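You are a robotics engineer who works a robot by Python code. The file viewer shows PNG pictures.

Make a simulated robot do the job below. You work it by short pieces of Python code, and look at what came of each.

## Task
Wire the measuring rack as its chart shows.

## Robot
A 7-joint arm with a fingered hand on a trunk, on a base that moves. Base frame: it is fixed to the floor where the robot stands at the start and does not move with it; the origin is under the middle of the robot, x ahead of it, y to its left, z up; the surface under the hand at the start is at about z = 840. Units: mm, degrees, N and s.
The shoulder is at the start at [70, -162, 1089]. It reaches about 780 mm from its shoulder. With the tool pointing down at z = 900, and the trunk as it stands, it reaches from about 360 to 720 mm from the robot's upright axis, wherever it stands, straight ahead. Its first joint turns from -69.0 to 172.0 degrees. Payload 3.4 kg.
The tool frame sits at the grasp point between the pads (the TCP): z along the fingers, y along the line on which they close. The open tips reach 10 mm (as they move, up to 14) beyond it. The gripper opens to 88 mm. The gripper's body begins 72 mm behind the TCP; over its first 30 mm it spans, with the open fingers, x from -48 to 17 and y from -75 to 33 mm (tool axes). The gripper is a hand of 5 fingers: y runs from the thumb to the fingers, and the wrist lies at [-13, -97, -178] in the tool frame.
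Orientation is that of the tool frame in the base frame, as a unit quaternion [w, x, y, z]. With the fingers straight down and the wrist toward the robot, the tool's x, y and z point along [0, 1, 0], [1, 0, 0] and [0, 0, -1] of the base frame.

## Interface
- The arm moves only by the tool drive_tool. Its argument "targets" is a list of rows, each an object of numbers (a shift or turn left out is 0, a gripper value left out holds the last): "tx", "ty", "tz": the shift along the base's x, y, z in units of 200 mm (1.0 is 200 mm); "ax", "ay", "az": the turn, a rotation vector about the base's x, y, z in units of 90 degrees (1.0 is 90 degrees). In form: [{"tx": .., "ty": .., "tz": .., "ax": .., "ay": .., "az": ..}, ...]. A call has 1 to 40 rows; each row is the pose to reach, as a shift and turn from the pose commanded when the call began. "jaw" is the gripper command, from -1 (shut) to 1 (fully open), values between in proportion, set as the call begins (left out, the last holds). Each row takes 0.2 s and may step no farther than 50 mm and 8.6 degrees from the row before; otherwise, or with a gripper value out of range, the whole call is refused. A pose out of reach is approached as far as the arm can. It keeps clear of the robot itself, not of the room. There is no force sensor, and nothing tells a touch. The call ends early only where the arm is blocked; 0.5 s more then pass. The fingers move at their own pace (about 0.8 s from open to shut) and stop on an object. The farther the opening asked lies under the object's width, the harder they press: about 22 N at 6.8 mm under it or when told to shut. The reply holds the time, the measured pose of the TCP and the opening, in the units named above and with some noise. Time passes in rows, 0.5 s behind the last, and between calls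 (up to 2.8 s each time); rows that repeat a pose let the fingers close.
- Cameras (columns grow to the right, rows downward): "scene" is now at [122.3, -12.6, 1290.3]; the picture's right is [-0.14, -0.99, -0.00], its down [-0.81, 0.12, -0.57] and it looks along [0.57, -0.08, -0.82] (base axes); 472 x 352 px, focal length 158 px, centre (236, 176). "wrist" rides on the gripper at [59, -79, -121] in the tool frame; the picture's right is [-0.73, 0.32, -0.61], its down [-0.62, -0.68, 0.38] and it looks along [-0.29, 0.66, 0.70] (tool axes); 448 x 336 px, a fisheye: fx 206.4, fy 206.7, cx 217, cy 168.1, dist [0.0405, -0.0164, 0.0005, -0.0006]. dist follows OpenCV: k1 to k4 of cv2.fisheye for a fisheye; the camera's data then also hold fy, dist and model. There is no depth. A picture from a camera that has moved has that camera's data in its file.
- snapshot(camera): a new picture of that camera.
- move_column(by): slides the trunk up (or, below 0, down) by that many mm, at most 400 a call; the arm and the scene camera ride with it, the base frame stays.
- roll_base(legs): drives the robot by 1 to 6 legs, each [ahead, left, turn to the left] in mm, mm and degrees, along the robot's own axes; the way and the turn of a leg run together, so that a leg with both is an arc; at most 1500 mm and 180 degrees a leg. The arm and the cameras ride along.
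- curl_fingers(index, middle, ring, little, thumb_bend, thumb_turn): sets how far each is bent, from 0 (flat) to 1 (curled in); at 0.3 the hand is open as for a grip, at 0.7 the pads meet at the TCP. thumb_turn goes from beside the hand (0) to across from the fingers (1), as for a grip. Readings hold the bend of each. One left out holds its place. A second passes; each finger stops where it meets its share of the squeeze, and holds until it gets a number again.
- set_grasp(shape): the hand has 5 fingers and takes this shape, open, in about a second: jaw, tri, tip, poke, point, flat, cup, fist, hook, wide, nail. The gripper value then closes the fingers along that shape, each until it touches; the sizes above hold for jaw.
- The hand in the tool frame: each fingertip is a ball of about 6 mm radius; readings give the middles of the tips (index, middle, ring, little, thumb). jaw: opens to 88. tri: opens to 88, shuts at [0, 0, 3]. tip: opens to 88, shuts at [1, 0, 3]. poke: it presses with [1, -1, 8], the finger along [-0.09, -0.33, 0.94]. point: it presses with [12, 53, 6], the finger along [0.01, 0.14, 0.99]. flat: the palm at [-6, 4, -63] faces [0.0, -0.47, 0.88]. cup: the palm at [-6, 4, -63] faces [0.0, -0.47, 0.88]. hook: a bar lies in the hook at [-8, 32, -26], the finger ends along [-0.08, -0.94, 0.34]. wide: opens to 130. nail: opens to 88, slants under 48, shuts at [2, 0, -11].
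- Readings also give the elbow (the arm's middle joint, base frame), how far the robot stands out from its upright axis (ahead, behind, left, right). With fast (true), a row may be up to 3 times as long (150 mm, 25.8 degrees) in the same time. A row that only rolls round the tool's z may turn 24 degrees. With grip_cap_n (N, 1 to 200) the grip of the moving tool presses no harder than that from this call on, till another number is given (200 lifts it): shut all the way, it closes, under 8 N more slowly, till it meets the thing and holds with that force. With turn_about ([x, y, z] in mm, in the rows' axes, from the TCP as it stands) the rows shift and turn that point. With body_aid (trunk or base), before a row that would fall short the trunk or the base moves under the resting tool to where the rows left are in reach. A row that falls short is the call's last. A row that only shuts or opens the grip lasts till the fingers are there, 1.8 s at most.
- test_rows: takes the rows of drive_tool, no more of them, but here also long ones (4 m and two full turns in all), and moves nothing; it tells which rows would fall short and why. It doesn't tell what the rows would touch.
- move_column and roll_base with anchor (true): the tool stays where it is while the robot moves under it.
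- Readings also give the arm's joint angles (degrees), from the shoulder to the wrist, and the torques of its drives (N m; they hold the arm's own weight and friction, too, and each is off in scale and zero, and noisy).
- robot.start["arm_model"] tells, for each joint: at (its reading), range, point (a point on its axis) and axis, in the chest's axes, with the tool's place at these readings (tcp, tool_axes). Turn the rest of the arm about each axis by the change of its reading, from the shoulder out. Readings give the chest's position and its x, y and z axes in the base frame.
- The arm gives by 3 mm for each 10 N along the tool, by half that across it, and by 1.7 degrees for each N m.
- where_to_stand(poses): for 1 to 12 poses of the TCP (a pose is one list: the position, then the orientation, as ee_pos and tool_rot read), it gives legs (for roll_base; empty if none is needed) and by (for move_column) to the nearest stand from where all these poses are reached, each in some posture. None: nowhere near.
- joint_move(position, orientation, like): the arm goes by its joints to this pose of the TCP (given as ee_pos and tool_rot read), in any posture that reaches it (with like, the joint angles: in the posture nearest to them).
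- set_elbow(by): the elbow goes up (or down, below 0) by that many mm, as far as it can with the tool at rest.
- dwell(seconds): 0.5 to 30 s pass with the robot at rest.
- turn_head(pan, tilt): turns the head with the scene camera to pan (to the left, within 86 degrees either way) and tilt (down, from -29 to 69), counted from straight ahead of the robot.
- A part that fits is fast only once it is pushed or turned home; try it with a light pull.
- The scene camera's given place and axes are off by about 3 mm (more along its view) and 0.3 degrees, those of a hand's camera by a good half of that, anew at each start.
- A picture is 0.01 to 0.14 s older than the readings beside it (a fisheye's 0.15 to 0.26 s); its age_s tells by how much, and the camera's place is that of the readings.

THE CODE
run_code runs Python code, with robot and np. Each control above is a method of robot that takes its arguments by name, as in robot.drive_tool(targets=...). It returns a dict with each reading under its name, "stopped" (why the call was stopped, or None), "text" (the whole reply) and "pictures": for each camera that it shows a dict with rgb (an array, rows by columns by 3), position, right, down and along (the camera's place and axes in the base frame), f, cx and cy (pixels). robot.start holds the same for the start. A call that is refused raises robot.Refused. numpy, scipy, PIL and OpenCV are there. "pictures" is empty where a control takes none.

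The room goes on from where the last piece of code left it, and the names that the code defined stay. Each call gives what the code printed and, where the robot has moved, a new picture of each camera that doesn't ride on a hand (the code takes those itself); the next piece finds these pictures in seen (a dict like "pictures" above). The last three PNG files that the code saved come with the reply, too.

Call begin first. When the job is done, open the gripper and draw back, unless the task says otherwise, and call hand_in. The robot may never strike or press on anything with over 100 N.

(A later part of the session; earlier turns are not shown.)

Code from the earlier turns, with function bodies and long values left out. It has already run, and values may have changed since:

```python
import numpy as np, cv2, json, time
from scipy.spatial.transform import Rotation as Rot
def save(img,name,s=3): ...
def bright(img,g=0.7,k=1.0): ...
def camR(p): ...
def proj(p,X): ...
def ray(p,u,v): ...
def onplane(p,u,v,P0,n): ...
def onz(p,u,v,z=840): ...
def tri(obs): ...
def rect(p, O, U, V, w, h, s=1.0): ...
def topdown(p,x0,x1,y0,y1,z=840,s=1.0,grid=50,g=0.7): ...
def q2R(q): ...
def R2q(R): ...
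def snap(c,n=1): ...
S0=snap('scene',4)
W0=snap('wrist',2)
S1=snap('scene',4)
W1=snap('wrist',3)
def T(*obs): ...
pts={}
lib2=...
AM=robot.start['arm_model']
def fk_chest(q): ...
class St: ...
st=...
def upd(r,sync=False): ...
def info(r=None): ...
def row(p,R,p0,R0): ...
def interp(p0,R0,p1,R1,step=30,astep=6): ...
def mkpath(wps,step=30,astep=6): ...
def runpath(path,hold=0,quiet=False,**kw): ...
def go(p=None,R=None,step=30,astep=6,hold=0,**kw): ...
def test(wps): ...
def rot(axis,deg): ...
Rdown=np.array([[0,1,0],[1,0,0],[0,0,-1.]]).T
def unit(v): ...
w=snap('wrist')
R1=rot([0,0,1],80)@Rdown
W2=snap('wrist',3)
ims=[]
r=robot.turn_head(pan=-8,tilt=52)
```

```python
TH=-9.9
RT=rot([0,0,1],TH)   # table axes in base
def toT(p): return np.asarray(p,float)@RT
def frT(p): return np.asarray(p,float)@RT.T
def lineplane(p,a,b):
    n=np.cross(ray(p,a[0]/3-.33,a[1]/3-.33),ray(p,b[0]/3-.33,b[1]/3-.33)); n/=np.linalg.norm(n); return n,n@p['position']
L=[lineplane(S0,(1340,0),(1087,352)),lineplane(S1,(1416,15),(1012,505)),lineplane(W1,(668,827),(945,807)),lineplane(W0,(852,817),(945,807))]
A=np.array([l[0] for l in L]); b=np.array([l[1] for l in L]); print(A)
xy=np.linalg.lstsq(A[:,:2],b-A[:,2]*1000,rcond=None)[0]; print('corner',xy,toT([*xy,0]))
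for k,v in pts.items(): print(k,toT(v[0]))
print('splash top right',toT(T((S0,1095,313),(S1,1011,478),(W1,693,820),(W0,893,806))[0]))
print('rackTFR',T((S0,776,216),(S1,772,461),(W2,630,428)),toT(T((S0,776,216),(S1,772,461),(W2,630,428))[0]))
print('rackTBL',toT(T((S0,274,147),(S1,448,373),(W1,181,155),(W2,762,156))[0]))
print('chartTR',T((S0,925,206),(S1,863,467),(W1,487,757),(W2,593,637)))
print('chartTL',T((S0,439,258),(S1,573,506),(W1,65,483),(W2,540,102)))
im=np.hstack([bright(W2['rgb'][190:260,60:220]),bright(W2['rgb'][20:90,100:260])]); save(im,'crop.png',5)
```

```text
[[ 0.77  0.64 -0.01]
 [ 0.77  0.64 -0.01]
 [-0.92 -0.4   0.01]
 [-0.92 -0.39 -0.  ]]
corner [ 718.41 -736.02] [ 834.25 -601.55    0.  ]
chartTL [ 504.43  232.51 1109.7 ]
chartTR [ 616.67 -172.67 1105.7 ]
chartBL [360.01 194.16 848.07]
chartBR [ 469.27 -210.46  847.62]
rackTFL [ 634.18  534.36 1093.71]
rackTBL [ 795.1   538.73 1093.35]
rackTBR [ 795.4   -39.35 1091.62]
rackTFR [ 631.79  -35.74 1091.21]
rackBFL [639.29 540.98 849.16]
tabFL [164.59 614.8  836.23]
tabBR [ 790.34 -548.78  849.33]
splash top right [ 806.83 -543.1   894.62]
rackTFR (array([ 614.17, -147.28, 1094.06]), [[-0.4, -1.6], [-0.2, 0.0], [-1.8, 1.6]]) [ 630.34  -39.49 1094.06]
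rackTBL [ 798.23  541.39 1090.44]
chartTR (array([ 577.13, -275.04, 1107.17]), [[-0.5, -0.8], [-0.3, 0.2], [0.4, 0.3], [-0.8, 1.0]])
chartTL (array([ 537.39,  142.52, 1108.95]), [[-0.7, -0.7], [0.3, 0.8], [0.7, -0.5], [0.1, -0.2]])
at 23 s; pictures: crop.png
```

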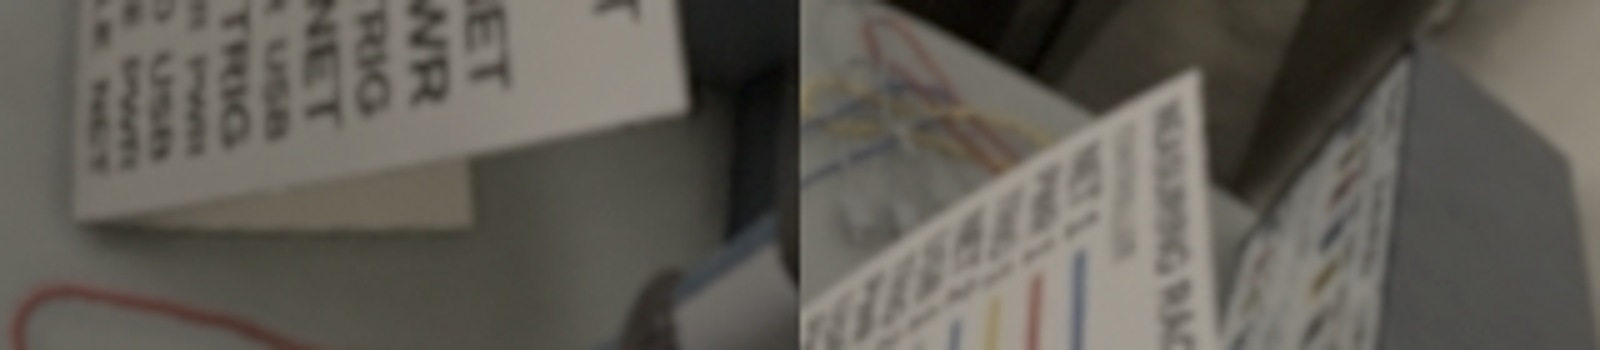

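```python
lib3='''
from scipy.optimize import least_squares
TH=-9.9
RT=rot([0,0,1],TH)
def toT(p): return np.asarray(p,float)@RT
def frT(p): return np.asarray(p,float)@RT.T
QR=np.array(AM['range'])
_P0=np.array(AM['point']); _A0=np.array([unit(a) for a in AM['axis']]); _Q0=np.array(AM['at']); _T0=np.array(AM['tcp']); _R0=np.array(AM['tool_axes']).T
_K=[np.array([[0,-a[2],a[1]],[a[2],0,-a[0]],[-a[1],a[0],0]]) for a in _A0]; _K2=[k@k for k in _K]
def fk_chest(q):
    R=np.eye(3); t=np.zeros(3); P=np.zeros((7,3)); A=np.zeros((7,3)); d=np.radians(q-_Q0); s=np.sin(d); c=1-np.cos(d)
    for i in range(7):
        P[i]=R@_P0[i]+t; A[i]=R@_A0[i]
        Ri=np.eye(3)+s[i]*_K[i]+c[i]*_K2[i]
        t=R@(_P0[i]-Ri@_P0[i])+t; R=R@Ri
    return R@_T0+t,R@_R0,P,A
def logR(R):
    v=np.array([R[2,1]-R[1,2],R[0,2]-R[2,0],R[1,0]-R[0,1]])/2; s=np.linalg.norm(v); c=(np.trace(R)-1)/2
    return v*(np.arctan2(s,c)/s) if s>1e-9 else v
QM=QR.mean(1); QH=(QR[:,1]-QR[:,0])/2
def ik_chest(p,R,q0,it=60,cen=True):
    q=np.array(q0,float)
    for k in range(it):
        t,Rr,P,A=fk_chest(q)
        e=np.r_[(p-t)/200,logR(R@Rr.T)]
        J=np.vstack([np.cross(A,t-P).T/200,A.T])
        Jp=J.T@np.linalg.inv(J@J.T+1e-3*np.eye(6))
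        dq=Jp@e
        if cen and k<it-12:
            z=(q-QM)/QH; g=-0.25*z**7-0.02*z
            dq=dq+(np.eye(7)-Jp@J)@g
        m=np.abs(dq).max()
        if m>0.4: dq*=0.4/m
        q=np.clip(q+np.degrees(dq),QR[:,0],QR[:,1])
        if not cen and np.abs(e).max()<1e-3: break
    t,Rr,P,A=fk_chest(q)
    err=np.linalg.norm(p-t)+200*np.linalg.norm(logR(R@Rr.T))
    return q,err,np.minimum(q-QR[:,0],QR[:,1]-q).min()
SEEDS=[[100,40,-80,80,80,-50,40],[60,30,-20,80,0,0,0],[120,60,-110,80,130,-50,-60],[80,40,-40,70,-60,50,100],[90,30,-60,70,60,-40,-120],[90,30,-60,70,-100,40,-60]]
def ikT(p,R,stand,seeds=None,it=60):
    # p,R and stand=(X,Y,heading,chest z) in table frame
    Rc=rot([0,0,1],stand[2]); c=np.array([stand[0],stand[1],stand[3]])
    best=None
    for s in (seeds if seeds is not None else SEEDS):
        q,e,m=ik_chest(Rc.T@(np.array(p,float)-c),Rc.T@R,s,it)
        sc=m-5*max(e-1,0)
        if best is None or sc>best[0]: best=(sc,q,e,m)
    P=fk_chest(best[1])[2]@Rc.T+c
    return best[1],best[2],best[3],P[3],P[5]
def stand_now():
    r=st.last; c=toT(r['chest position']); a=r['chest axes'][0]
    return np.array([c[0],c[1],np.degrees(np.arctan2(a[1],a[0]))-TH,c[2]])
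def Rg(yaw,a,b=0):
    # plug points along yaw (table frame), hand pitched by a, rolled by b about the plug
    d=np.array([1.,0,0]); u=np.array([0,0,1.]); s,c=np.sin(np.radians(a)),np.cos(np.radians(a))
    x=d*c+u*s; z=d*s-u*c
    return rot([0,0,1],yaw)@rot([1,0,0],b)@np.array([x,np.cross(z,x),z]).T
def Rchart(yaw,lean): return rot([0,0,1],yaw)@rot([0,1,0],lean)@Rdown
'''
open('lib3.py','w').write(lib3); exec(lib3)
print(stand_now())
t0=time.time()
for stand in [(0,0,10,1400),(0,150,10,1400),(0,150,10,1450),(0,150,40,1450),(0,0,40,1450),(0,150,60,1450)]:
    print(stand)
    for p,R in [([548,26,1086],Rchart(15.4,30)),([548,26,1086],Rchart(15.4,15)),([460,0,1120],Rchart(15.4,10)),([560,100,1400],Rchart(0,10)),([735,150,1335],Rchart(0,30)),([735,150,1335],Rchart(0,10))]:
        q,e,m,el,wr=ikT(p,R,stand); print('  ',q.round(),round(e,1),round(m),el.round(),wr.round())
print(time.time()-t0)
```

```text
[   1.52   -2.88    9.9  1159.5 ]
(0, 0, 10, 1400)
   [  87.   21. -110.   70.  -91.   65. -135.] 0.0 16 [ 403. -179. 1377.] [ 556.   15. 1289.]
   [  86.   29. -108.   88. -114.   59. -116.] 0.0 22 [ 396. -220. 1373.] [ 506.    1. 1283.]
   [  93.   40. -113.  120. -127.   66.  -93.] 0.0 15 [ 378. -275. 1403.] [ 401.  -29. 1312.]
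   [ 130.    9. -119.   70.  -70.   74. -117.] 0.0 7 [ 343. -127. 1587.] [ 495.   87. 1592.]
   [ 100.  -12.  -91.    2.  -87.   81. -155.] 147.5 0 [ 366.   -2. 1452.] [ 612.   79. 1499.]
   [ 100.  -15.  -94.    2.  -96.   75. -152.] 83.9 0 [ 360.   10. 1450.] [ 602.  101. 1497.]
(0, 150, 10, 1400)
   [  86.   44. -107.   80.  -93.   64. -147.] 0.0 17 [ 367. -144. 1376.] [ 556.   15. 1289.]
   [  81.   53. -101.   96. -114.   56. -134.] 0.0 25 [ 339. -185. 1364.] [ 506.    1. 1283.]
   [  74.   70.  -91.  124. -126.   64. -123.] 0.0 17 [ 269. -250. 1364.] [ 401.  -29. 1312.]
   [ 134.   34. -120.   88.  -77.   74. -123.] 0.0 7 [ 323. -110. 1577.] [ 495.   87. 1592.]
   [ 101.   -1.  -95.    2.  -84.   81. -167.] 103.2 0 [ 389.   88. 1458.] [ 645.  116. 1510.]
   [101.  -3. -27.   2.  20. -72.  14.] 33.0 0 [ 384.   84. 1485.] [ 639.  133. 1520.]
(0, 150, 10, 1450)
   [  78.   41. -104.   75.  -97.   60. -148.] 0.0 21 [ 368. -134. 1394.] [ 556.   15. 1289.]
   [  75.   50. -101.   91. -118.   51. -133.] 0.0 30 [ 341. -175. 1387.] [ 506.    1. 1283.]
   [  63.   68.  -88.  120. -134.   59. -121.] 0.0 22 [ 270. -244. 1387.] [ 401.  -29. 1312.]
   [ 128.   37. -118.   94.  -85.   72. -117.] 0.0 9 [ 337. -122. 1600.] [ 495.   87. 1592.]
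   [  97.    0.  -96.    4.  -83.   81. -166.] 94.3 0 [ 394.   85. 1485.] [ 652.  118. 1517.]
   [ 96.  -3. -23.   2.  16. -71.  14.] 25.0 0 [ 390.   83. 1511.] [ 647.  134. 1523.]
(0, 150, 40, 1450)
   [ 53.  85. -84.  93.  81. -54.  36.] 0.0 27 [ 386. -134. 1422.] [ 556.   15. 1288.]
   [ 48.  92. -86. 105.  58. -39.  57.] 0.0 39 [ 366. -156. 1441.] [ 505.    1. 1283.]
   [ 53. 108. -99. 129.  32. -38.  79.] 0.0 15 [ 305. -197. 1489.] [ 401.  -29. 1312.]
   [  4. 127.  -6. 112. 100. -63.  63.] 0.0 18 [ 327. -110. 1635.] [ 495.   87. 1592.]
   [ 106.   44. -118.   25.  -72.   81. -160.] 30.3 0 [ 462.   74. 1503.] [ 716.  134. 1528.]
   [ 111.   58. -111.   59.  -97.   72. -139.] 0.0 9 [ 451.   -5. 1507.] [ 670.  137. 1527.]
(0, 0, 40, 1450)
   [  70.   66.  -95.   91. -105.   63. -125.] 0.0 18 [ 438. -194. 1396.] [ 556.   15. 1289.]
   [  60.   71.  -87.  105. -129.   59. -109.] 0.0 22 [ 422. -224. 1388.] [ 506.    1. 1283.]
   [ 55.  82. -87. 132.  35. -68.  90.] 0.0 12 [ 395. -272. 1412.] [ 401.  -29. 1312.]
   [ 141.   53. -132.  102.  -89.   81.  -99.] 0.0 0 [ 416. -163. 1597.] [ 495.   87. 1592.]
   [  98.   21. -102.    2.   99.  -81.   21.] 61.1 0 [ 436.   50. 1485.] [ 687.  117. 1522.]
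   [ 103.   31. -109.   33.  -91.   72. -138.] 0.0 9 [ 453.   -8. 1505.] [ 670.  137. 1527.]
(0, 150, 60, 1450)
   [ 42. 107. -98.  94. 101. -30.  27.] 0.0 40 [ 413.  -61. 1495.] [ 556.   15. 1288.]
   [  45.  112. -106.  105.   48.  -16.   76.] 0.0 35 [ 396.  -78. 1508.] [ 505.    1. 1283.]
   [  60.  131. -121.  126.   19.  -24.   89.] 0.0 16 [ 304. -140. 1530.] [ 401.  -29. 1312.]
   [ 44. 135. -47. 116.  98. -66.  56.] 0.0 12 [ 309.  -97. 1613.] [ 495.   87. 1592.]
   [-63. 119.  21.  13. 135. -81.   6.] 40.5 0 [ 479.  132. 1500.] [ 739.  137. 1538.]
   [ -1. 110. -15.  69.  97. -61.  40.] 0.0 20 [ 442.    9. 1547.] [ 670.  137. 1527.]
6.121971607208252
at 23 s; pictures: none, as the robot has not moved
```

```python
F1=[[100,40,-80,80,80,-50,40],[120,60,-110,80,130,-50,-60],[70,40,-60,80,40,-50,140]]
F2=[[80,40,-90,70,-90,50,-130],[80,40,-90,70,-90,50,-20],[80,40,-90,70,-90,50,100]]
print('insertion')
for stand in [(0,350,0,1250),(0,500,0,1250),(0,500,0,1150),(0,500,-30,1200),(0,400,20,1200)]:
  for p in ([610,250,890],[610,250,1030]):
    for F in (F1,F2):
        q,e,m,el,wr=ikT(p,Rg(0,30),stand,F); print(stand,p,q.round(),round(e,1),round(m),el.round())
print('pick')
stand=(0,150,0,1300)
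for yaw in range(-180,180,30):
    o=[]
    for F in (F1,F2):
        q,e,m,el,wr=ikT([350,0,850],Rg(yaw,25),stand,F); o.append(f'{q.round()} {e:.0f} {m:.0f}')
    print(yaw,o)
```

```text
insertion
(0, 350, 0, 1250) [610, 250, 890] [ 33. -19.  -3.  64. -57. -81. 111.] 0.0 0 [ 254.  291. 1022.]
(0, 350, 0, 1250) [610, 250, 890] [  84.    4. -131.   64. -118.   77.   -2.] 0.0 4 [ 375.  190. 1199.]
(0, 350, 0, 1250) [610, 250, 1030] [ 106.    7. -132.   80.   75.  -81.  172.] 13.7 0 [ 372.  171. 1315.]
(0, 350, 0, 1250) [610, 250, 1030] [ 108.    5. -137.   80. -101.   78.   -4.] 0.0 3 [ 370.  182. 1326.]
(0, 500, 0, 1250) [610, 250, 890] [ 62.  33. -86.  75.  25. -81. 153.] 30.6 0 [ 313.  196. 1124.]
(0, 500, 0, 1250) [610, 250, 890] [  83.   28. -125.   74. -133.   72.   -9.] 0.0 9 [ 349.  216. 1199.]
(0, 500, 0, 1250) [610, 250, 1030] [ 103.   34. -126.   89.   58.  -81.  164.] 2.2 0 [ 336.  188. 1294.]
(0, 500, 0, 1250) [610, 250, 1030] [ 107.   31. -132.   89. -119.   77.  -13.] 0.0 4 [ 339.  199. 1311.]
(0, 500, 0, 1150) [610, 250, 890] [  95.   34. -121.   87.   52.  -81.  165.] 4.5 0 [ 339.  188. 1158.]
(0, 500, 0, 1150) [610, 250, 890] [ 100.   31. -131.   87. -123.   76.  -11.] 0.0 5 [ 345.  201. 1180.]
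(0, 500, 0, 1150) [610, 250, 1030] [ 120.   32. -132.   91.   71.  -81.  158.] 0.2 0 [ 316.  195. 1270.]
(0, 500, 0, 1150) [610, 250, 1030] [ 122.   30. -136.   91. -107.   79.  -21.] 0.0 2 [ 316.  202. 1278.]
(0, 500, -30, 1200) [610, 250, 890] [ 65. -13. -76.  41.  13. -77. 130.] 0.0 4 [ 262.  274. 1082.]
(0, 500, -30, 1200) [610, 250, 890] [  80.  -14. -117.   40. -128.   68.  -35.] 0.0 9 [ 278.  271. 1135.]
(0, 500, -30, 1200) [610, 250, 1030] [  99.   -9. -113.   56.   64.  -77.  142.] 0.0 4 [ 276.  242. 1235.]
(0, 500, -30, 1200) [610, 250, 1030] [ 102.  -11. -121.   56. -109.   73.  -36.] 0.0 8 [ 277.  250. 1249.]
(0, 400, 20, 1200) [610, 250, 890] [  88.   48. -121.   96.   49.  -81.  172.] 76.1 0 [ 404.  151. 1178.]
(0, 400, 20, 1200) [610, 250, 890] [  98.   42. -137.   95. -123.   81.    6.] 0.1 0 [ 414.  176. 1212.]
(0, 400, 20, 1200) [610, 250, 1030] [ 125.   41. -147.  104.   72.  -81.  172.] 34.2 0 [ 385.  165. 1320.]
(0, 400, 20, 1200) [610, 250, 1030] [ 125.   41. -147.  104. -107.   81.   -2.] 24.9 0 [ 384.  167. 1323.]
pick
-180 ['[  58.   45. -102.   78.  -54.   56.  107.] 0 25', '[ 55.  46. -97.  78. -58.  58. 109.] 0 23']
-150 ['[  61.   34. -104.   70.  119.  -74.  -88.] 0 7', '[  66.   33. -113.   70.  -54.   71.   89.] 0 10']
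-120 ['[  69.   23. -121.   68.  118.  -79. -105.] 0 2', '[  72.   22. -126.   68.  -58.   77.   74.] 0 4']
-90 ['[  74.   15. -131.   75.  110.  -80. -116.] 0 1', '[  75.   14. -134.   75.  -68.   79.   63.] 0 2']
-60 ['[  77.    9. -138.   86.   96.  -80. -122.] 0 1', '[  78.    8. -140.   86.  -83.   79.   58.] 0 2']
-30 ['[ -8. -23.   1. 100. -73. -81. 123.] 83 0', '[  79.    5. -146.  100. -103.   80.   54.] 0 1']
0 ['[-19. -17.  -8. 112. -58. -75. 104.] 0 6', '[  78.    6. -147.  112. -128.   81.   49.] 71 0']
30 ['[-24.   0. -11. 120. -34. -63.  84.] 0 18', '[  74.   20. -147.  121. -162.   81.   26.] 111 0']
60 ['[ -7.  47. -45. 121. -15. -59. 106.] 0 22', '[ -18.  -23.   27.  121. -164.   57.  172.] 42 0']
90 ['[ 15.  62. -69. 115.  -4. -31.  98.] 0 29', '[ -16.   42.  -21.  115. -153.   38. -137.] 0 11']
120 ['[ 45.  63. -98. 104.  66.  -8.  22.] 0 40', '[  52.   62. -107.  104. -130.    5. -139.] 0 33']
150 ['[  60.   55. -111.   91.  -44.   28.  119.] 0 36', '[ 50.  56. -95.  91. -58.  34. 128.] 0 44']
at 23 s; pictures: none, as the robot has not moved
```

```python
t0=time.time()
res=[]
for dY in (100,200,300,400):
  for h in (-45,-30,-15,0,15):
    for cz in (1150,1250,1350):
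      for X in (0,-80):
        stand=(X,250+dY,h,cz)
        q,e,m,el,wr=ikT([610,250,890],Rg(0,30),stand,[[84,10,-120,64,-118,70,-10]],it=40)
        if e<1: res.append((round(m,1),stand,q.round()))
res.sort(key=lambda r:-r[0])
for r in res[:14]: print(r)
print([ (r[0],r[1]) for r in res if r[1][1]<=450][:8])
print(time.time()-t0)
for sh in ('tip','nail','tri'):
    r=robot.set_grasp(shape=sh); upd(r); print(sh,'open',r['grip_width'],r['bend'],r['fingertips'])
    for j in (0,-0.3,-0.6,-1):
        r=go(hold=3,jaw=j,quiet=True); print(sh,j,r['grip_width'],r['bend'],r['fingertips'])
```

```text
(np.float64(32.1), (-80, 650, 15, 1250), array([  70.,   50., -108.,   42., -130.,   49.,  -39.]))
(np.float64(26.1), (0, 650, -15, 1250), array([  76.,   20., -115.,   47., -135.,   55.,  -35.]))
(np.float64(25.5), (0, 650, 0, 1350), array([  62.,   30., -115.,   37., -139.,   44.,  -25.]))
(np.float64(24.3), (-80, 550, 0, 1250), array([  73.,   18., -113.,   31., -128.,   57.,  -38.]))
(np.float64(23.4), (0, 550, 0, 1350), array([  65.,   25., -119.,   49., -140.,   58.,  -14.]))
(np.float64(22.5), (-80, 650, 0, 1150), array([  85.,   34., -110.,   43., -125.,   58.,  -50.]))
(np.float64(22.4), (0, 650, -30, 1150), array([  85.,    0., -112.,   38., -125.,   59.,  -51.]))
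(np.float64(21.5), (0, 650, 0, 1250), array([  76.,   45., -113.,   66., -141.,   60.,  -27.]))
(np.float64(19.3), (-80, 550, 15, 1250), array([  75.,   45., -113.,   56., -133.,   62.,  -25.]))
(np.float64(19.2), (0, 550, 15, 1350), array([  63.,   46., -116.,   64., -145.,   60.,   -5.]))
(np.float64(19.1), (0, 650, 15, 1350), array([  57.,   53., -111.,   53., -145.,   46.,  -14.]))
(np.float64(19.0), (0, 650, 15, 1250), array([  69.,   67., -106.,   76., -145.,   60.,  -23.]))
(np.float64(18.9), (-80, 650, 15, 1150), array([  85.,   60., -108.,   60., -131.,   62.,  -44.]))
(np.float64(16.8), (-80, 450, 0, 1250), array([  74.,    7., -115.,   30., -126.,   64.,  -32.]))
[(np.float64(16.8), (-80, 450, 0, 1250)), (np.float64(15.2), (0, 450, 0, 1350)), (np.float64(11.9), (0, 450, 15, 1350)), (np.float64(11.8), (0, 350, 0, 1350)), (np.float64(11.7), (-80, 450, 15, 1250)), (np.float64(9.3), (0, 450, -15, 1250)), (np.float64(7.9), (-80, 450, 0, 1150)), (np.float64(7.7), (0, 350, 15, 1350))]
2.327497720718384
tip open 87.9 [0.3, 0.92, 0.92, 0.93, 0.3, 0.97] [[1.6, 49.5, 2.5], [-6.7, -3.6, -37.6], [-20.9, -5.7, -42.2], [-31.1, -7.8, -46.2], [0.0, -49.3, 1.7]]
tip 0 43.4 [0.5, 0.93, 0.95, 0.96, 0.5, 1.0] [[-0.3, 28.6, 3.9], [-7.0, -2.9, -40.4], [-20.6, -5.6, -45.9], [-31.5, -6.7, -52.1], [-0.4, -29.2, 2.3]]
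tip -0.3 29.5 [0.55, 0.93, 0.95, 0.96, 0.56, 1.0] [[0.1, 20.7, 4.6], [-6.5, -3.4, -38.7], [-20.6, -5.6, -45.9], [-31.5, -6.7, -52.1], [-0.3, -22.7, 2.9]]
tip -0.6 20.1 [0.62, 0.93, 0.95, 0.96, 0.62, 1.0] [[0.0, 14.6, 4.0], [-7.5, -2.7, -39.3], [-20.6, -5.6, -45.9], [-31.5, -6.7, -52.1], [0.1, -14.6, 2.1]]
tip -1 0.4 [0.77, 0.96, 0.98, 0.99, 0.72, 1.0] [[4.9, -10.2, -3.7], [-6.9, -1.5, -43.9], [-20.9, -5.6, -49.3], [-29.5, -6.4, -54.9], [-4.7, 8.0, -2.9]]
nail open 80.0 [0.33, 0.93, 0.97, 0.98, 0.32, 1.0] [[0.0, 46.0, 2.5], [-8.3, -3.6, -39.6], [-20.6, -5.6, -48.8], [-30.9, -6.8, -54.5], [-2.6, -46.3, 1.9]]
nail 0 44.0 [0.57, 0.93, 0.95, 0.96, 0.38, 1.0] [[0.3, 28.1, -10.4], [-8.7, -3.5, -39.5], [-21.4, -6.1, -45.1], [-31.2, -6.4, -51.5], [-0.3, -28.5, -11.1]]
nail -0.3 30.4 [0.65, 0.93, 0.95, 0.96, 0.48, 1.0] [[0.6, 22.0, -10.4], [-8.7, -3.5, -39.5], [-21.4, -6.1, -45.1], [-31.2, -6.4, -51.5], [0.8, -22.0, -10.4]]
nail -0.6 17.5 [0.71, 0.93, 0.95, 0.96, 0.5, 1.0] [[2.3, 14.2, -10.2], [-6.9, -2.4, -38.6], [-21.2, -6.1, -46.7], [-29.8, -7.5, -51.7], [1.6, -15.1, -11.2]]
nail -1 0.0 [0.77, 0.97, 0.98, 0.99, 0.55, 1.0] [[3.9, 1.9, -11.2], [-7.4, -3.1, -44.9], [-21.6, -5.8, -51.2], [-30.2, -7.4, -55.8], [0.8, -4.8, -12.0]]
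tri open 78.5 [0.34, 0.37, 0.97, 0.98, 0.32, 0.97] [[6.3, 44.9, 4.4], [-7.9, 41.9, 3.7], [-20.3, -7.9, -47.9], [-30.3, -6.2, -54.6], [1.7, -46.2, 2.2]]
tri 0 42.7 [0.5, 0.5, 0.95, 0.96, 0.5, 1.0] [[6.9, 28.4, 4.1], [-6.6, 27.7, 2.6], [-20.6, -5.6, -46.0], [-31.7, -6.6, -51.6], [0.8, -28.3, 1.8]]
tri -0.3 29.7 [0.56, 0.56, 0.95, 0.96, 0.57, 1.0] [[7.0, 21.3, 2.8], [-7.2, 21.3, 3.3], [-20.6, -6.1, -47.3], [-31.7, -6.6, -51.6], [0.5, -22.2, 2.3]]
tri -0.6 17.1 [0.62, 0.63, 0.95, 0.96, 0.62, 1.0] [[6.5, 15.1, 2.6], [-6.7, 14.1, 3.6], [-20.6, -6.1, -47.3], [-31.7, -6.6, -51.6], [0.6, -16.1, 3.1]]
tri -1 0.0 [0.71, 0.75, 0.99, 1.0, 0.75, 1.0] [[7.3, -1.5, 3.1], [-8.0, -6.2, -1.9], [-21.4, -6.6, -51.2], [-30.7, -7.5, -56.1], [-0.1, 5.4, -1.4]]
at 48 s; pictures: scene
```

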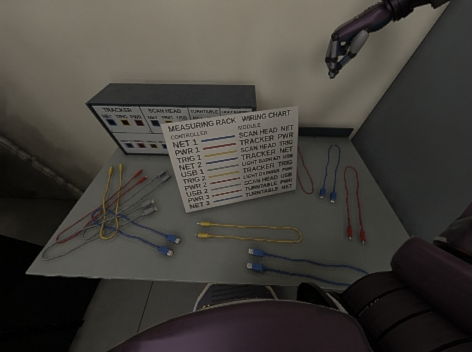

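```python
lib4='''
def runpath(path,hold=0,quiet=False,**kw):
    path=list(path)+[path[-1]]*hold
    st.ok=True
    for i in range(0,len(path),40):
        ch=path[i:i+40]
        r=robot.drive_tool(targets=[row(p,R,st.p,st.R) for p,R in ch],**kw)
        st.p,st.R=ch[-1][0].copy(),ch[-1][1].copy(); upd(r)
        extra=[l for l in r['text'].split('\\n') if ('short' in l or 'block' in l or 'back' in l)]
        if r['stopped'] or extra:
            print('STOPPED',r['stopped'],extra); info(); upd(r,True); st.ok=False; return r
    if not quiet: info()
    return r
def info(r=None):
    r=r or st.last
    print('t',r['t'],'posT',np.round(toT(st.mp),1),'err',np.round(toT(st.mp-st.p),1),'rerr',np.round(np.degrees(toT(logR(st.mR@st.R.T))),1),'q',np.round(st.q).astype(int),'elb',np.round(toT(r['elbow'])).astype(int),'w',r['grip_width'],'chz',r['chest position'][2])
def goT(p=None,R=None,**kw):
    return go(None if p is None else frT(p),None if R is None else RT@R,**kw)
def pathT(wps,step=30,astep=6,**kw):
    return runpath(mkpath([(None if p is None else frT(p),None if R is None else RT@R) for p,R in wps],step,astep),**kw)
def testT(wps):
    return test([(None if p is None else frT(p),None if R is None else RT@R) for p,R in wps])['text'].split('\\nfingertips')[0]
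def pT(): return toT(st.p)
def RTc(): return RT.T@st.R
def jmoveT(p,R,like):
    r=robot.joint_move(position=[float(v) for v in frT(p)],orientation=R2q(RT@R),like=[float(v) for v in like])
    upd(r); st.p=frT(p); st.R=RT@R; info(); 
    if r['stopped']: print('STOPPED',r['stopped']); upd(r,True)
    return r
def column(z):
    while True:
        d=z-st.last['chest position'][2]
        r=robot.move_column(by=float(np.clip(d,-400,400))); upd(r,True)
        if abs(d)<=400: break
    info()
def snapT(c,n=1):
    ps=[robot.snapshot(camera=c)['pictures'][c] for i in range(n)]
    p=dict(ps[-1])
    if n>1: p['rgb']=np.mean([q['rgb'] for q in ps],0).round().astype(np.uint8)
    for k in ('position','right','down','along'): p[k]=toT(np.mean([q[k] for q in ps],0))
    p['tp']=toT(st.mp); p['tR']=RT.T@st.mR; p['cp']=toT(st.p); p['cR']=RT.T@st.R; p['cam']=c
    return p
def lookat(P):
    s=stand_now(); d=np.array(P,float)-np.array([s[0],s[1],s[3]+200])-rot([0,0,1],s[2])@np.array([100.,0,0])
    pan=(np.degrees(np.arctan2(d[1],d[0]))-s[2]+180)%360-180; tilt=np.degrees(np.arctan2(-d[2],np.hypot(d[0],d[1])))
    r=robot.turn_head(pan=float(np.clip(pan,-85,85)),tilt=float(np.clip(tilt,-28,68))); upd(r)
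def crop(p,P,w=60,h=None,s=5,g=0.7):
    h=h or w; u,v=proj(p,P)
    M=np.array([[s,0,-s*(u-w/2)],[0,s,-s*(v-h/2)]],float)
    return bright(cv2.warpAffine(p['rgb'],M,(int(w*s),int(h*s)),flags=cv2.INTER_CUBIC),g)
'''
open('lib4.py','w').write(lib4); exec(lib4)
go(hold=2,jaw=-0.3,quiet=True)
column(1320)
p=[380,30,1330]; R=Rg(100,25)
q,e,m,el,wr=ikT(p,R,stand_now(),F2); print(q,e,m,el)
R=Rg(90,45);q,e,m,el,wr=ikT(p,R,stand_now(),F2); print(q,e,m,el)
R=Rg(140,25);q,e,m,el,wr=ikT(p,R,stand_now(),F2); print(q,e,m,el)
for yaw in (60,90,120,150):
  for b in (0,-30,-60,-90):
    q,e,m,el,wr=ikT(p,Rg(yaw,25,b),stand_now(),F2); print(yaw,b,q.round(),round(e),round(m),el.round())
```

```text
t 52.0 posT [ 563.8 -208.  1375. ] err [0. 0. 0.] rerr [0. 0. 0.] q [ 144   43 -146   58  160  -81  -62] elb [ 289 -318 1493] w 28.7 chz 1316.0
[133.3   49.81 -95.5  134.97 -88.46  66.63 -79.71] 3.244547994408902e-13 9.02537773037102 [ 294.91 -333.94 1466.41]
[ 120.76   58.43  -85.87  144.   -104.44   64.13  -55.86] 8.575390611570269 0.0 [ 296.29 -364.89 1413.75]
[ 109.16   52.58  -76.11  120.11  -67.05   64.74 -138.18] 4.569652225464508e-13 16.256778838734746 [ 329.45 -339.05 1392.14]
60 0 [ 155.   28. -113.  135.  -83.   75.  -33.] 0 6 [ 245. -245. 1571.]
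60 -30 [ 167.    5. -121.  144.  -97.   79.  -13.] 7 0 [ 181. -136. 1615.]
60 -60 [ 18. -23. -54. 144. -78. -81.  13.] 51 0 [ 171.    9. 1059.]
60 -90 [  2.  -7. -48. 144. -88. -43.  34.] 24 0 [ 116.  -83. 1013.]
90 0 [ 140.   46. -101.  137.  -90.   69.  -66.] 0 7 [ 285. -319. 1494.]
90 -30 [ 150.   39. -114.  144. -127.   77.  -40.] 124 0 [ 263. -297. 1532.]
90 -60 [ 170.  -20. -147.  144. -157.   81.   26.] 159 0 [ 149.  -17. 1593.]
90 -90 [ -14.  -23.  -16.  144. -145.   31.  130.] 157 0 [  35.  -31. 1035.]
120 0 [ 121.   54.  -85.  129.  -80.   63. -109.] 0 15 [ 310. -347. 1423.]
120 -30 [  98.   63.  -67.  144. -120.   57.  -96.] 53 0 [ 299. -381. 1350.]
120 -60 [  28.  -10.   12.  144. -135.   81.  172.] 95 0 [ 255.  -70. 1061.]
120 -90 [  5.  22.  -9. 144.  47. -18.  -5.] 65 0 [ 170. -246. 1031.]
150 0 [ 104.   50.  -71.  115.  -62.   69. -151.] 0 12 [ 342. -328. 1378.]
150 -30 [  70.   58.  -40.  130.  -77.   50. -157.] 0 14 [ 313. -367. 1276.]
150 -60 [ 68.  72. -63. 137.   4.   7.  99.] 0 7 [ 260. -410. 1285.]
150 -90 [ 77.  66. -94. 131.  65.  47.  13.] 0 13 [ 287. -390. 1280.]
at 52 s; pictures: scene
```

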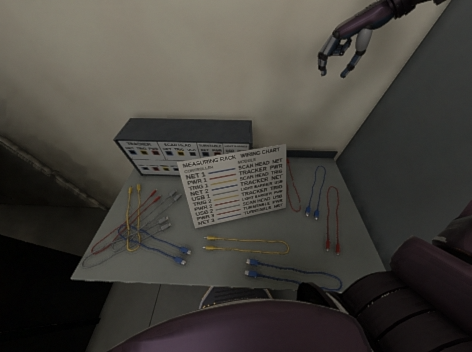

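```python
p=[420,30,1380]; R=Rg(100,30)
q,e,m,el,wr=ikT(p,R,stand_now(),F2); print(q,e,m,el)
jmoveT(p,R,q)
lookat(p+np.array([0,0,50]))
s=snapT('scene',4); w=snapT('wrist',3)
c=crop(s,np.array(p)+[-30,-30,70],150,150,6,0.55)
save(c,'hand.png',1); save(bright(w['rgb']),'wrist.png',2)
print(st.last['fingertips'])
```

```text
[131.88  50.28 -92.36 121.91 -82.41  65.9  -91.04] 2.8097851062718224e-13 15.09758628095706 [ 296.52 -335.42 1462.38]
t 56.9 posT [ 418.8   28.1 1380. ] err [-1.2 -1.9  0. ] rerr [0.1 0.  0.2] q [130  50 -90 122 -84  67 -90] elb [ 298 -333 1461] w 28.9 chz 1319.7
[[7.0, 21.6, 3.1], [-6.2, 22.2, 3.6], [-20.8, -6.2, -45.7], [-29.6, -6.8, -51.3], [0.3, -22.2, 3.6]]
at 58 s; pictures: scene, hand.png, wrist.png
```

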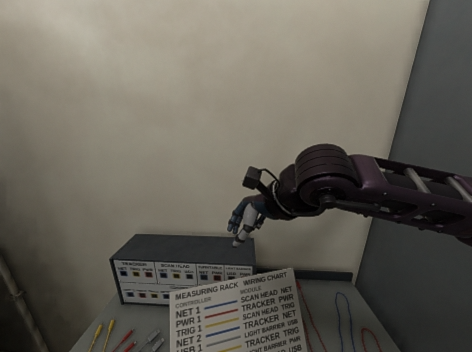

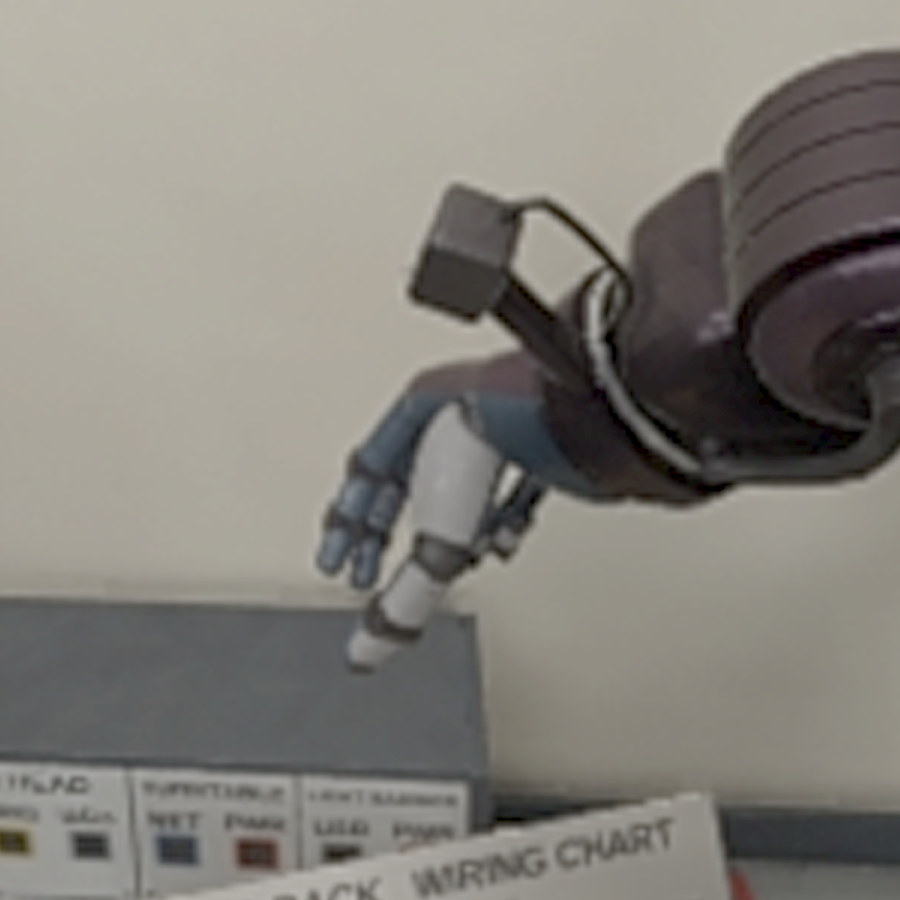

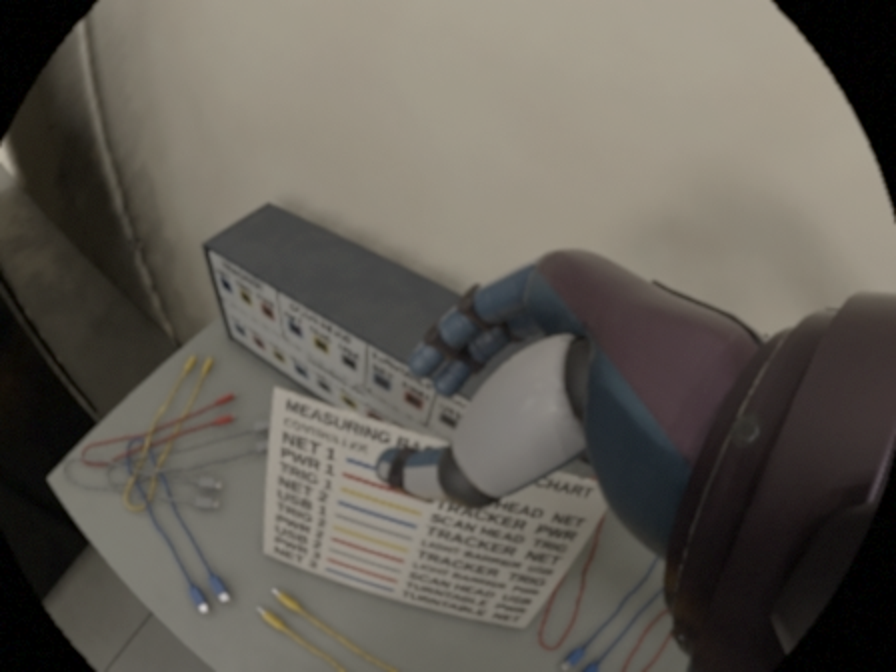

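```python
ims=[];PS=[]
for pan,tilt in [(85,55),(-85,55)]:
    upd(robot.turn_head(pan=pan,tilt=tilt)); s=snapT('scene',2); PS.append(s); ims.append(bright(s['rgb'],0.55))
a=topdown(PS[0],-1200,1000,0,1500,z=0,s=0.4,grid=200,g=0.5); b=topdown(PS[1],-1200,1000,-1000,0,z=0,s=0.4,grid=200,g=0.5)
save(np.hstack([a,b]),'floor.png',1)
upd(robot.turn_head(pan=0,tilt=55))
```

```text
at 65 s; pictures: scene, floor.png
```

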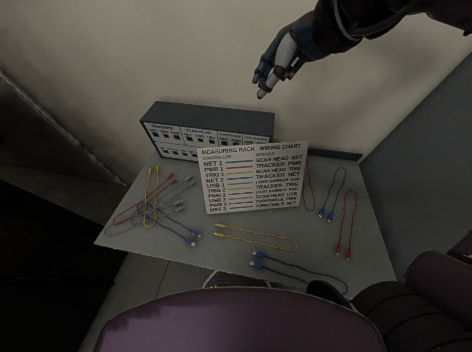

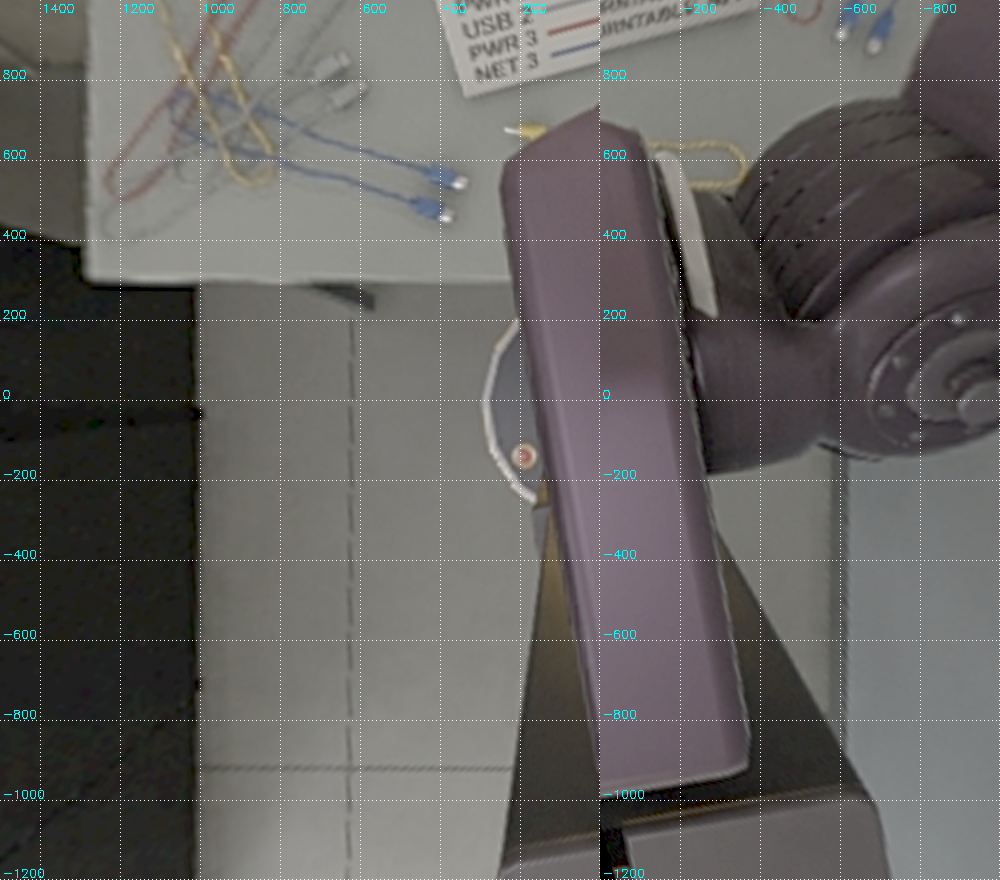

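```python
lib5='''
def base_now():
    x,y,h=st.last['robot x, y, heading']; c=toT([x,y,0]); return np.array([c[0],c[1],h-TH])
def baseto(X,Y,h=None,anchor=False,quiet=False):
    b=base_now(); h=b[2] if h is None else h
    d=rot([0,0,1],-b[2])@np.array([X-b[0],Y-b[1],0]); legs=[]
    if np.linalg.norm(d)>3: legs.append([float(d[0]),float(d[1]),0.])
    if abs(h-b[2])>0.7: legs.append([0.,0.,float(h-b[2])])
    if not legs: return
    r=robot.roll_base(legs=legs,anchor=True) if anchor else robot.roll_base(legs=legs)
    upd(r,True)
    if r['stopped']: print('STOPPED',r['stopped'])
    if not quiet: print('base',base_now().round(1)); info()
    return r
'''
open('lib5.py','w').write(lib5); exec(lib5)
baseto(-130,200,10)
for p in ([300,100,950],[300,100,900],[225,-60,900]):
    q,e,m,el,wr=ikT(p,Rg(90,25),stand_now(),[st.q]); print(q.round(),e,m,el)
print(testT([([300,100,1200],Rg(90,25)),([300,100,950],None),([260,100,910],None),([225,-60,900],None)]))
```

```text
base [-134.9  196.2   10. ]
t 67.3 posT [ 290.4  220.5 1379.4] err [0. 0. 0.] rerr [0. 0. 0.] q [130  50 -90 122 -83  67 -91] elb [ 166 -139 1460] w 28.9 chz 1318.7
[   1.   53.  -30.  124. -157.   52. -110.] 5.396181544669016e-13 6.712985022998339 [  34.1  -186.87 1123.03]
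[  -6.   42.  -22.  115. -158.   48. -124.] 4.0432762467122857e-13 6.399195163072022 [   0.12 -151.43 1080.31]
[ 118.  112. -147.  120. -160.   13. -107.] 240.06313056637555 0.0 [ -59.37 -257.79 1250.83]
every row is in reach
at 67 s; pictures: scene
```

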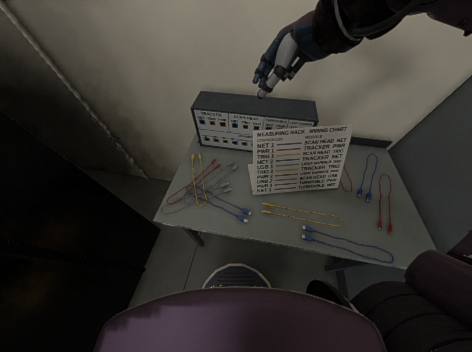

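```python
V={}
pathT([([290,100,1200],Rg(90,25)),([290,70,950],None),([300,70,880],None)],hold=2)
V['y1']=snapT('wrist',4)
pathT([([290,70,900],None),([225,-90,900],None),([215,-90,880],None)],hold=2)
V['b1']=snapT('wrist',4)
save(np.hstack([bright(V['y1']['rgb']),bright(V['b1']['rgb'])]),'wrist.png',2)
a=topdown(V['y1'],260,360,70,190,z=847,s=7,grid=10); b=topdown(V['b1'],170,270,-90,30,z=847,s=7,grid=10)
save(np.hstack([a,b]),'top.png',1)
```

```text
STOPPED None ['out of reach, approached as far as the arm can: row 8 (row 8: joint 4 at its end (1 is at the shoulder); short by 18.0 mm and 1.0 degrees)']
t 69.4 posT [ 289.1  114.  1215.2] err [-10.9  44.  335.2] rerr [0.3 0.4 0.9] q [ 113   75 -102  144 -112   64  -86] elb [ 111 -221 1357] w 28.9 chz 1321.5
STOPPED None ['out of reach, approached as far as the arm can: row 1 (row 1: joint 4 at its end (1 is at the shoulder); short by 10.0 mm and 0.0 degrees)']
t 70.1 posT [ 292.3  110.  1195.6] err [ 77.3 200.  315.6] rerr [ 0.1 -0.1 -0.1] q [ 110   76 -103  144 -117   62  -86] elb [ 113 -223 1350] w 28.9 chz 1321.5
at 70 s; pictures: scene, wrist.png, top.png
```

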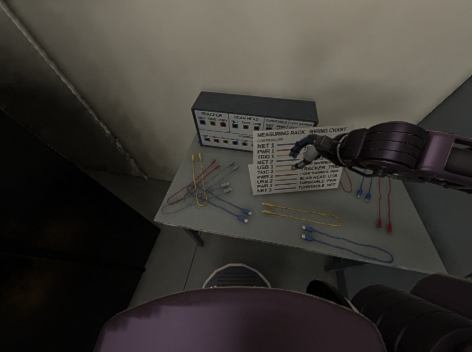

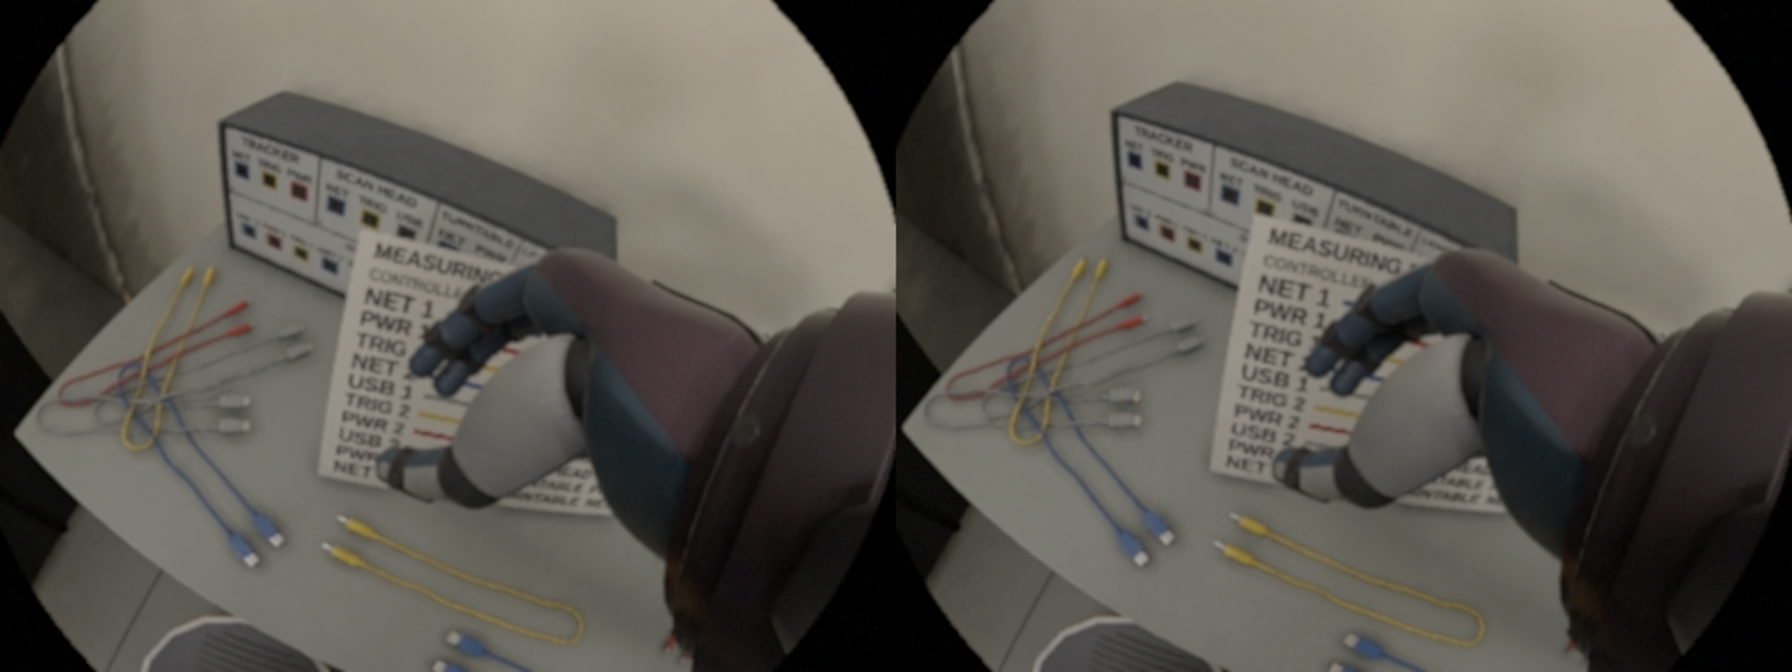

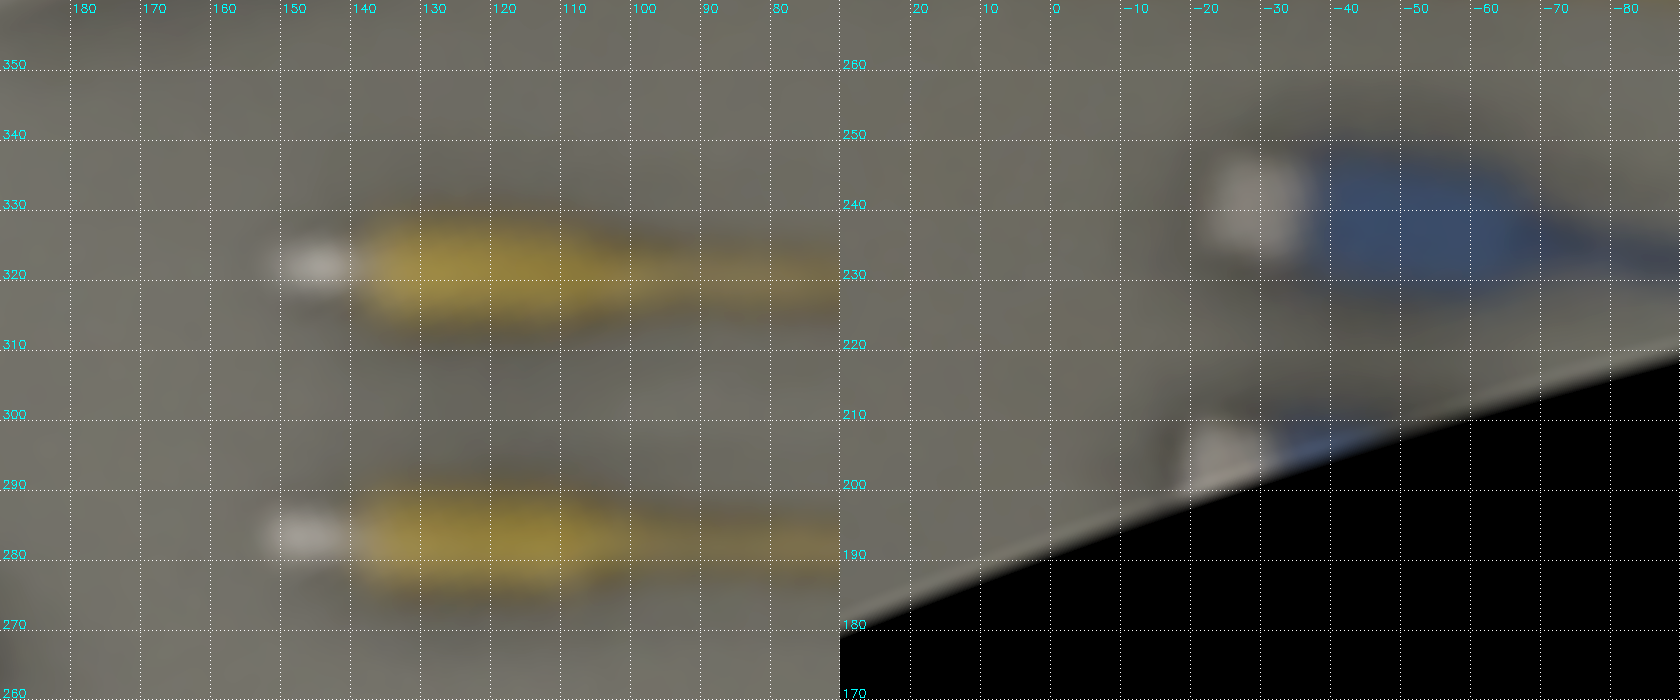

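```python
lib6='''
class Short(Exception): pass
def pretest(path):
    n=len(path); idx=np.unique(np.linspace(0,n-1,min(n,40)).round().astype(int))
    t=robot.test_rows(targets=[row(path[i][0],path[i][1],st.p,st.R) for i in idx])['text'].split('\\nfingertips')[0]
    return t.startswith('every row'),t
def runpath(path,hold=0,quiet=False,check=True,soft=False,**kw):
    if check and len(path)>2:
        ok,t=pretest(path)
        if not ok: raise Short('PRETEST '+t)
    path=list(path)+[path[-1]]*hold
    st.ok=True
    for i in range(0,len(path),40):
        ch=path[i:i+40]
        r=robot.drive_tool(targets=[row(p,R,st.p,st.R) for p,R in ch],**kw)
        st.p,st.R=ch[-1][0].copy(),ch[-1][1].copy(); upd(r)
        extra=[l for l in r['text'].split('\\n') if ('short' in l or 'block' in l or 'back' in l)]
        if r['stopped'] or extra:
            print('STOPPED',r['stopped'],extra); info(); upd(r,True); st.ok=False
            if soft: return r
            raise Short('stopped')
    if not quiet: info()
    return r
'''
open('lib6.py','w').write(lib6); exec(lib6)
baseto(-260,150,10)
pathT([([280,100,1150],Rg(90,25)),([290,70,950],None),([300,70,880],None)],hold=2)
V['y1']=snapT('wrist',4)
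pathT([([290,70,900],None),([225,-90,900],None),([215,-90,880],None)],hold=2)
V['b1']=snapT('wrist',4)
save(np.hstack([bright(V['y1']['rgb']),bright(V['b1']['rgb'])]),'wrist.png',2)
a=topdown(V['y1'],260,360,70,190,z=847,s=7,grid=10); b=topdown(V['b1'],170,270,-90,30,z=847,s=7,grid=10)
save(np.hstack([a,b]),'top.png',1)
```

```text
base [-255.5  147.4    9.8]
t 71.8 posT [ 165.9   64.1 1195.3] err [0. 0. 0.] rerr [0. 0. 0.] q [ 110   76 -103  144 -117   62  -86] elb [ -12 -269 1352] w 28.9 chz 1321.9
t 75.9 posT [302.9  71.2 881.6] err [2.9 1.2 1.6] rerr [ 0.1  0.2 -0. ] q [  56   48  -97   85 -160   24  -78] elb [  60 -172 1189] w 28.9 chz 1320.3
t 78.0 posT [217.9 -89.1 880.4] err [2.9 0.9 0.4] rerr [-0.   0.1 -0. ] q [  25   72  -70   93 -153    8  -99] elb [ -47 -268 1216] w 28.9 chz 1322.5
at 78 s; pictures: scene, wrist.png, top.png
```

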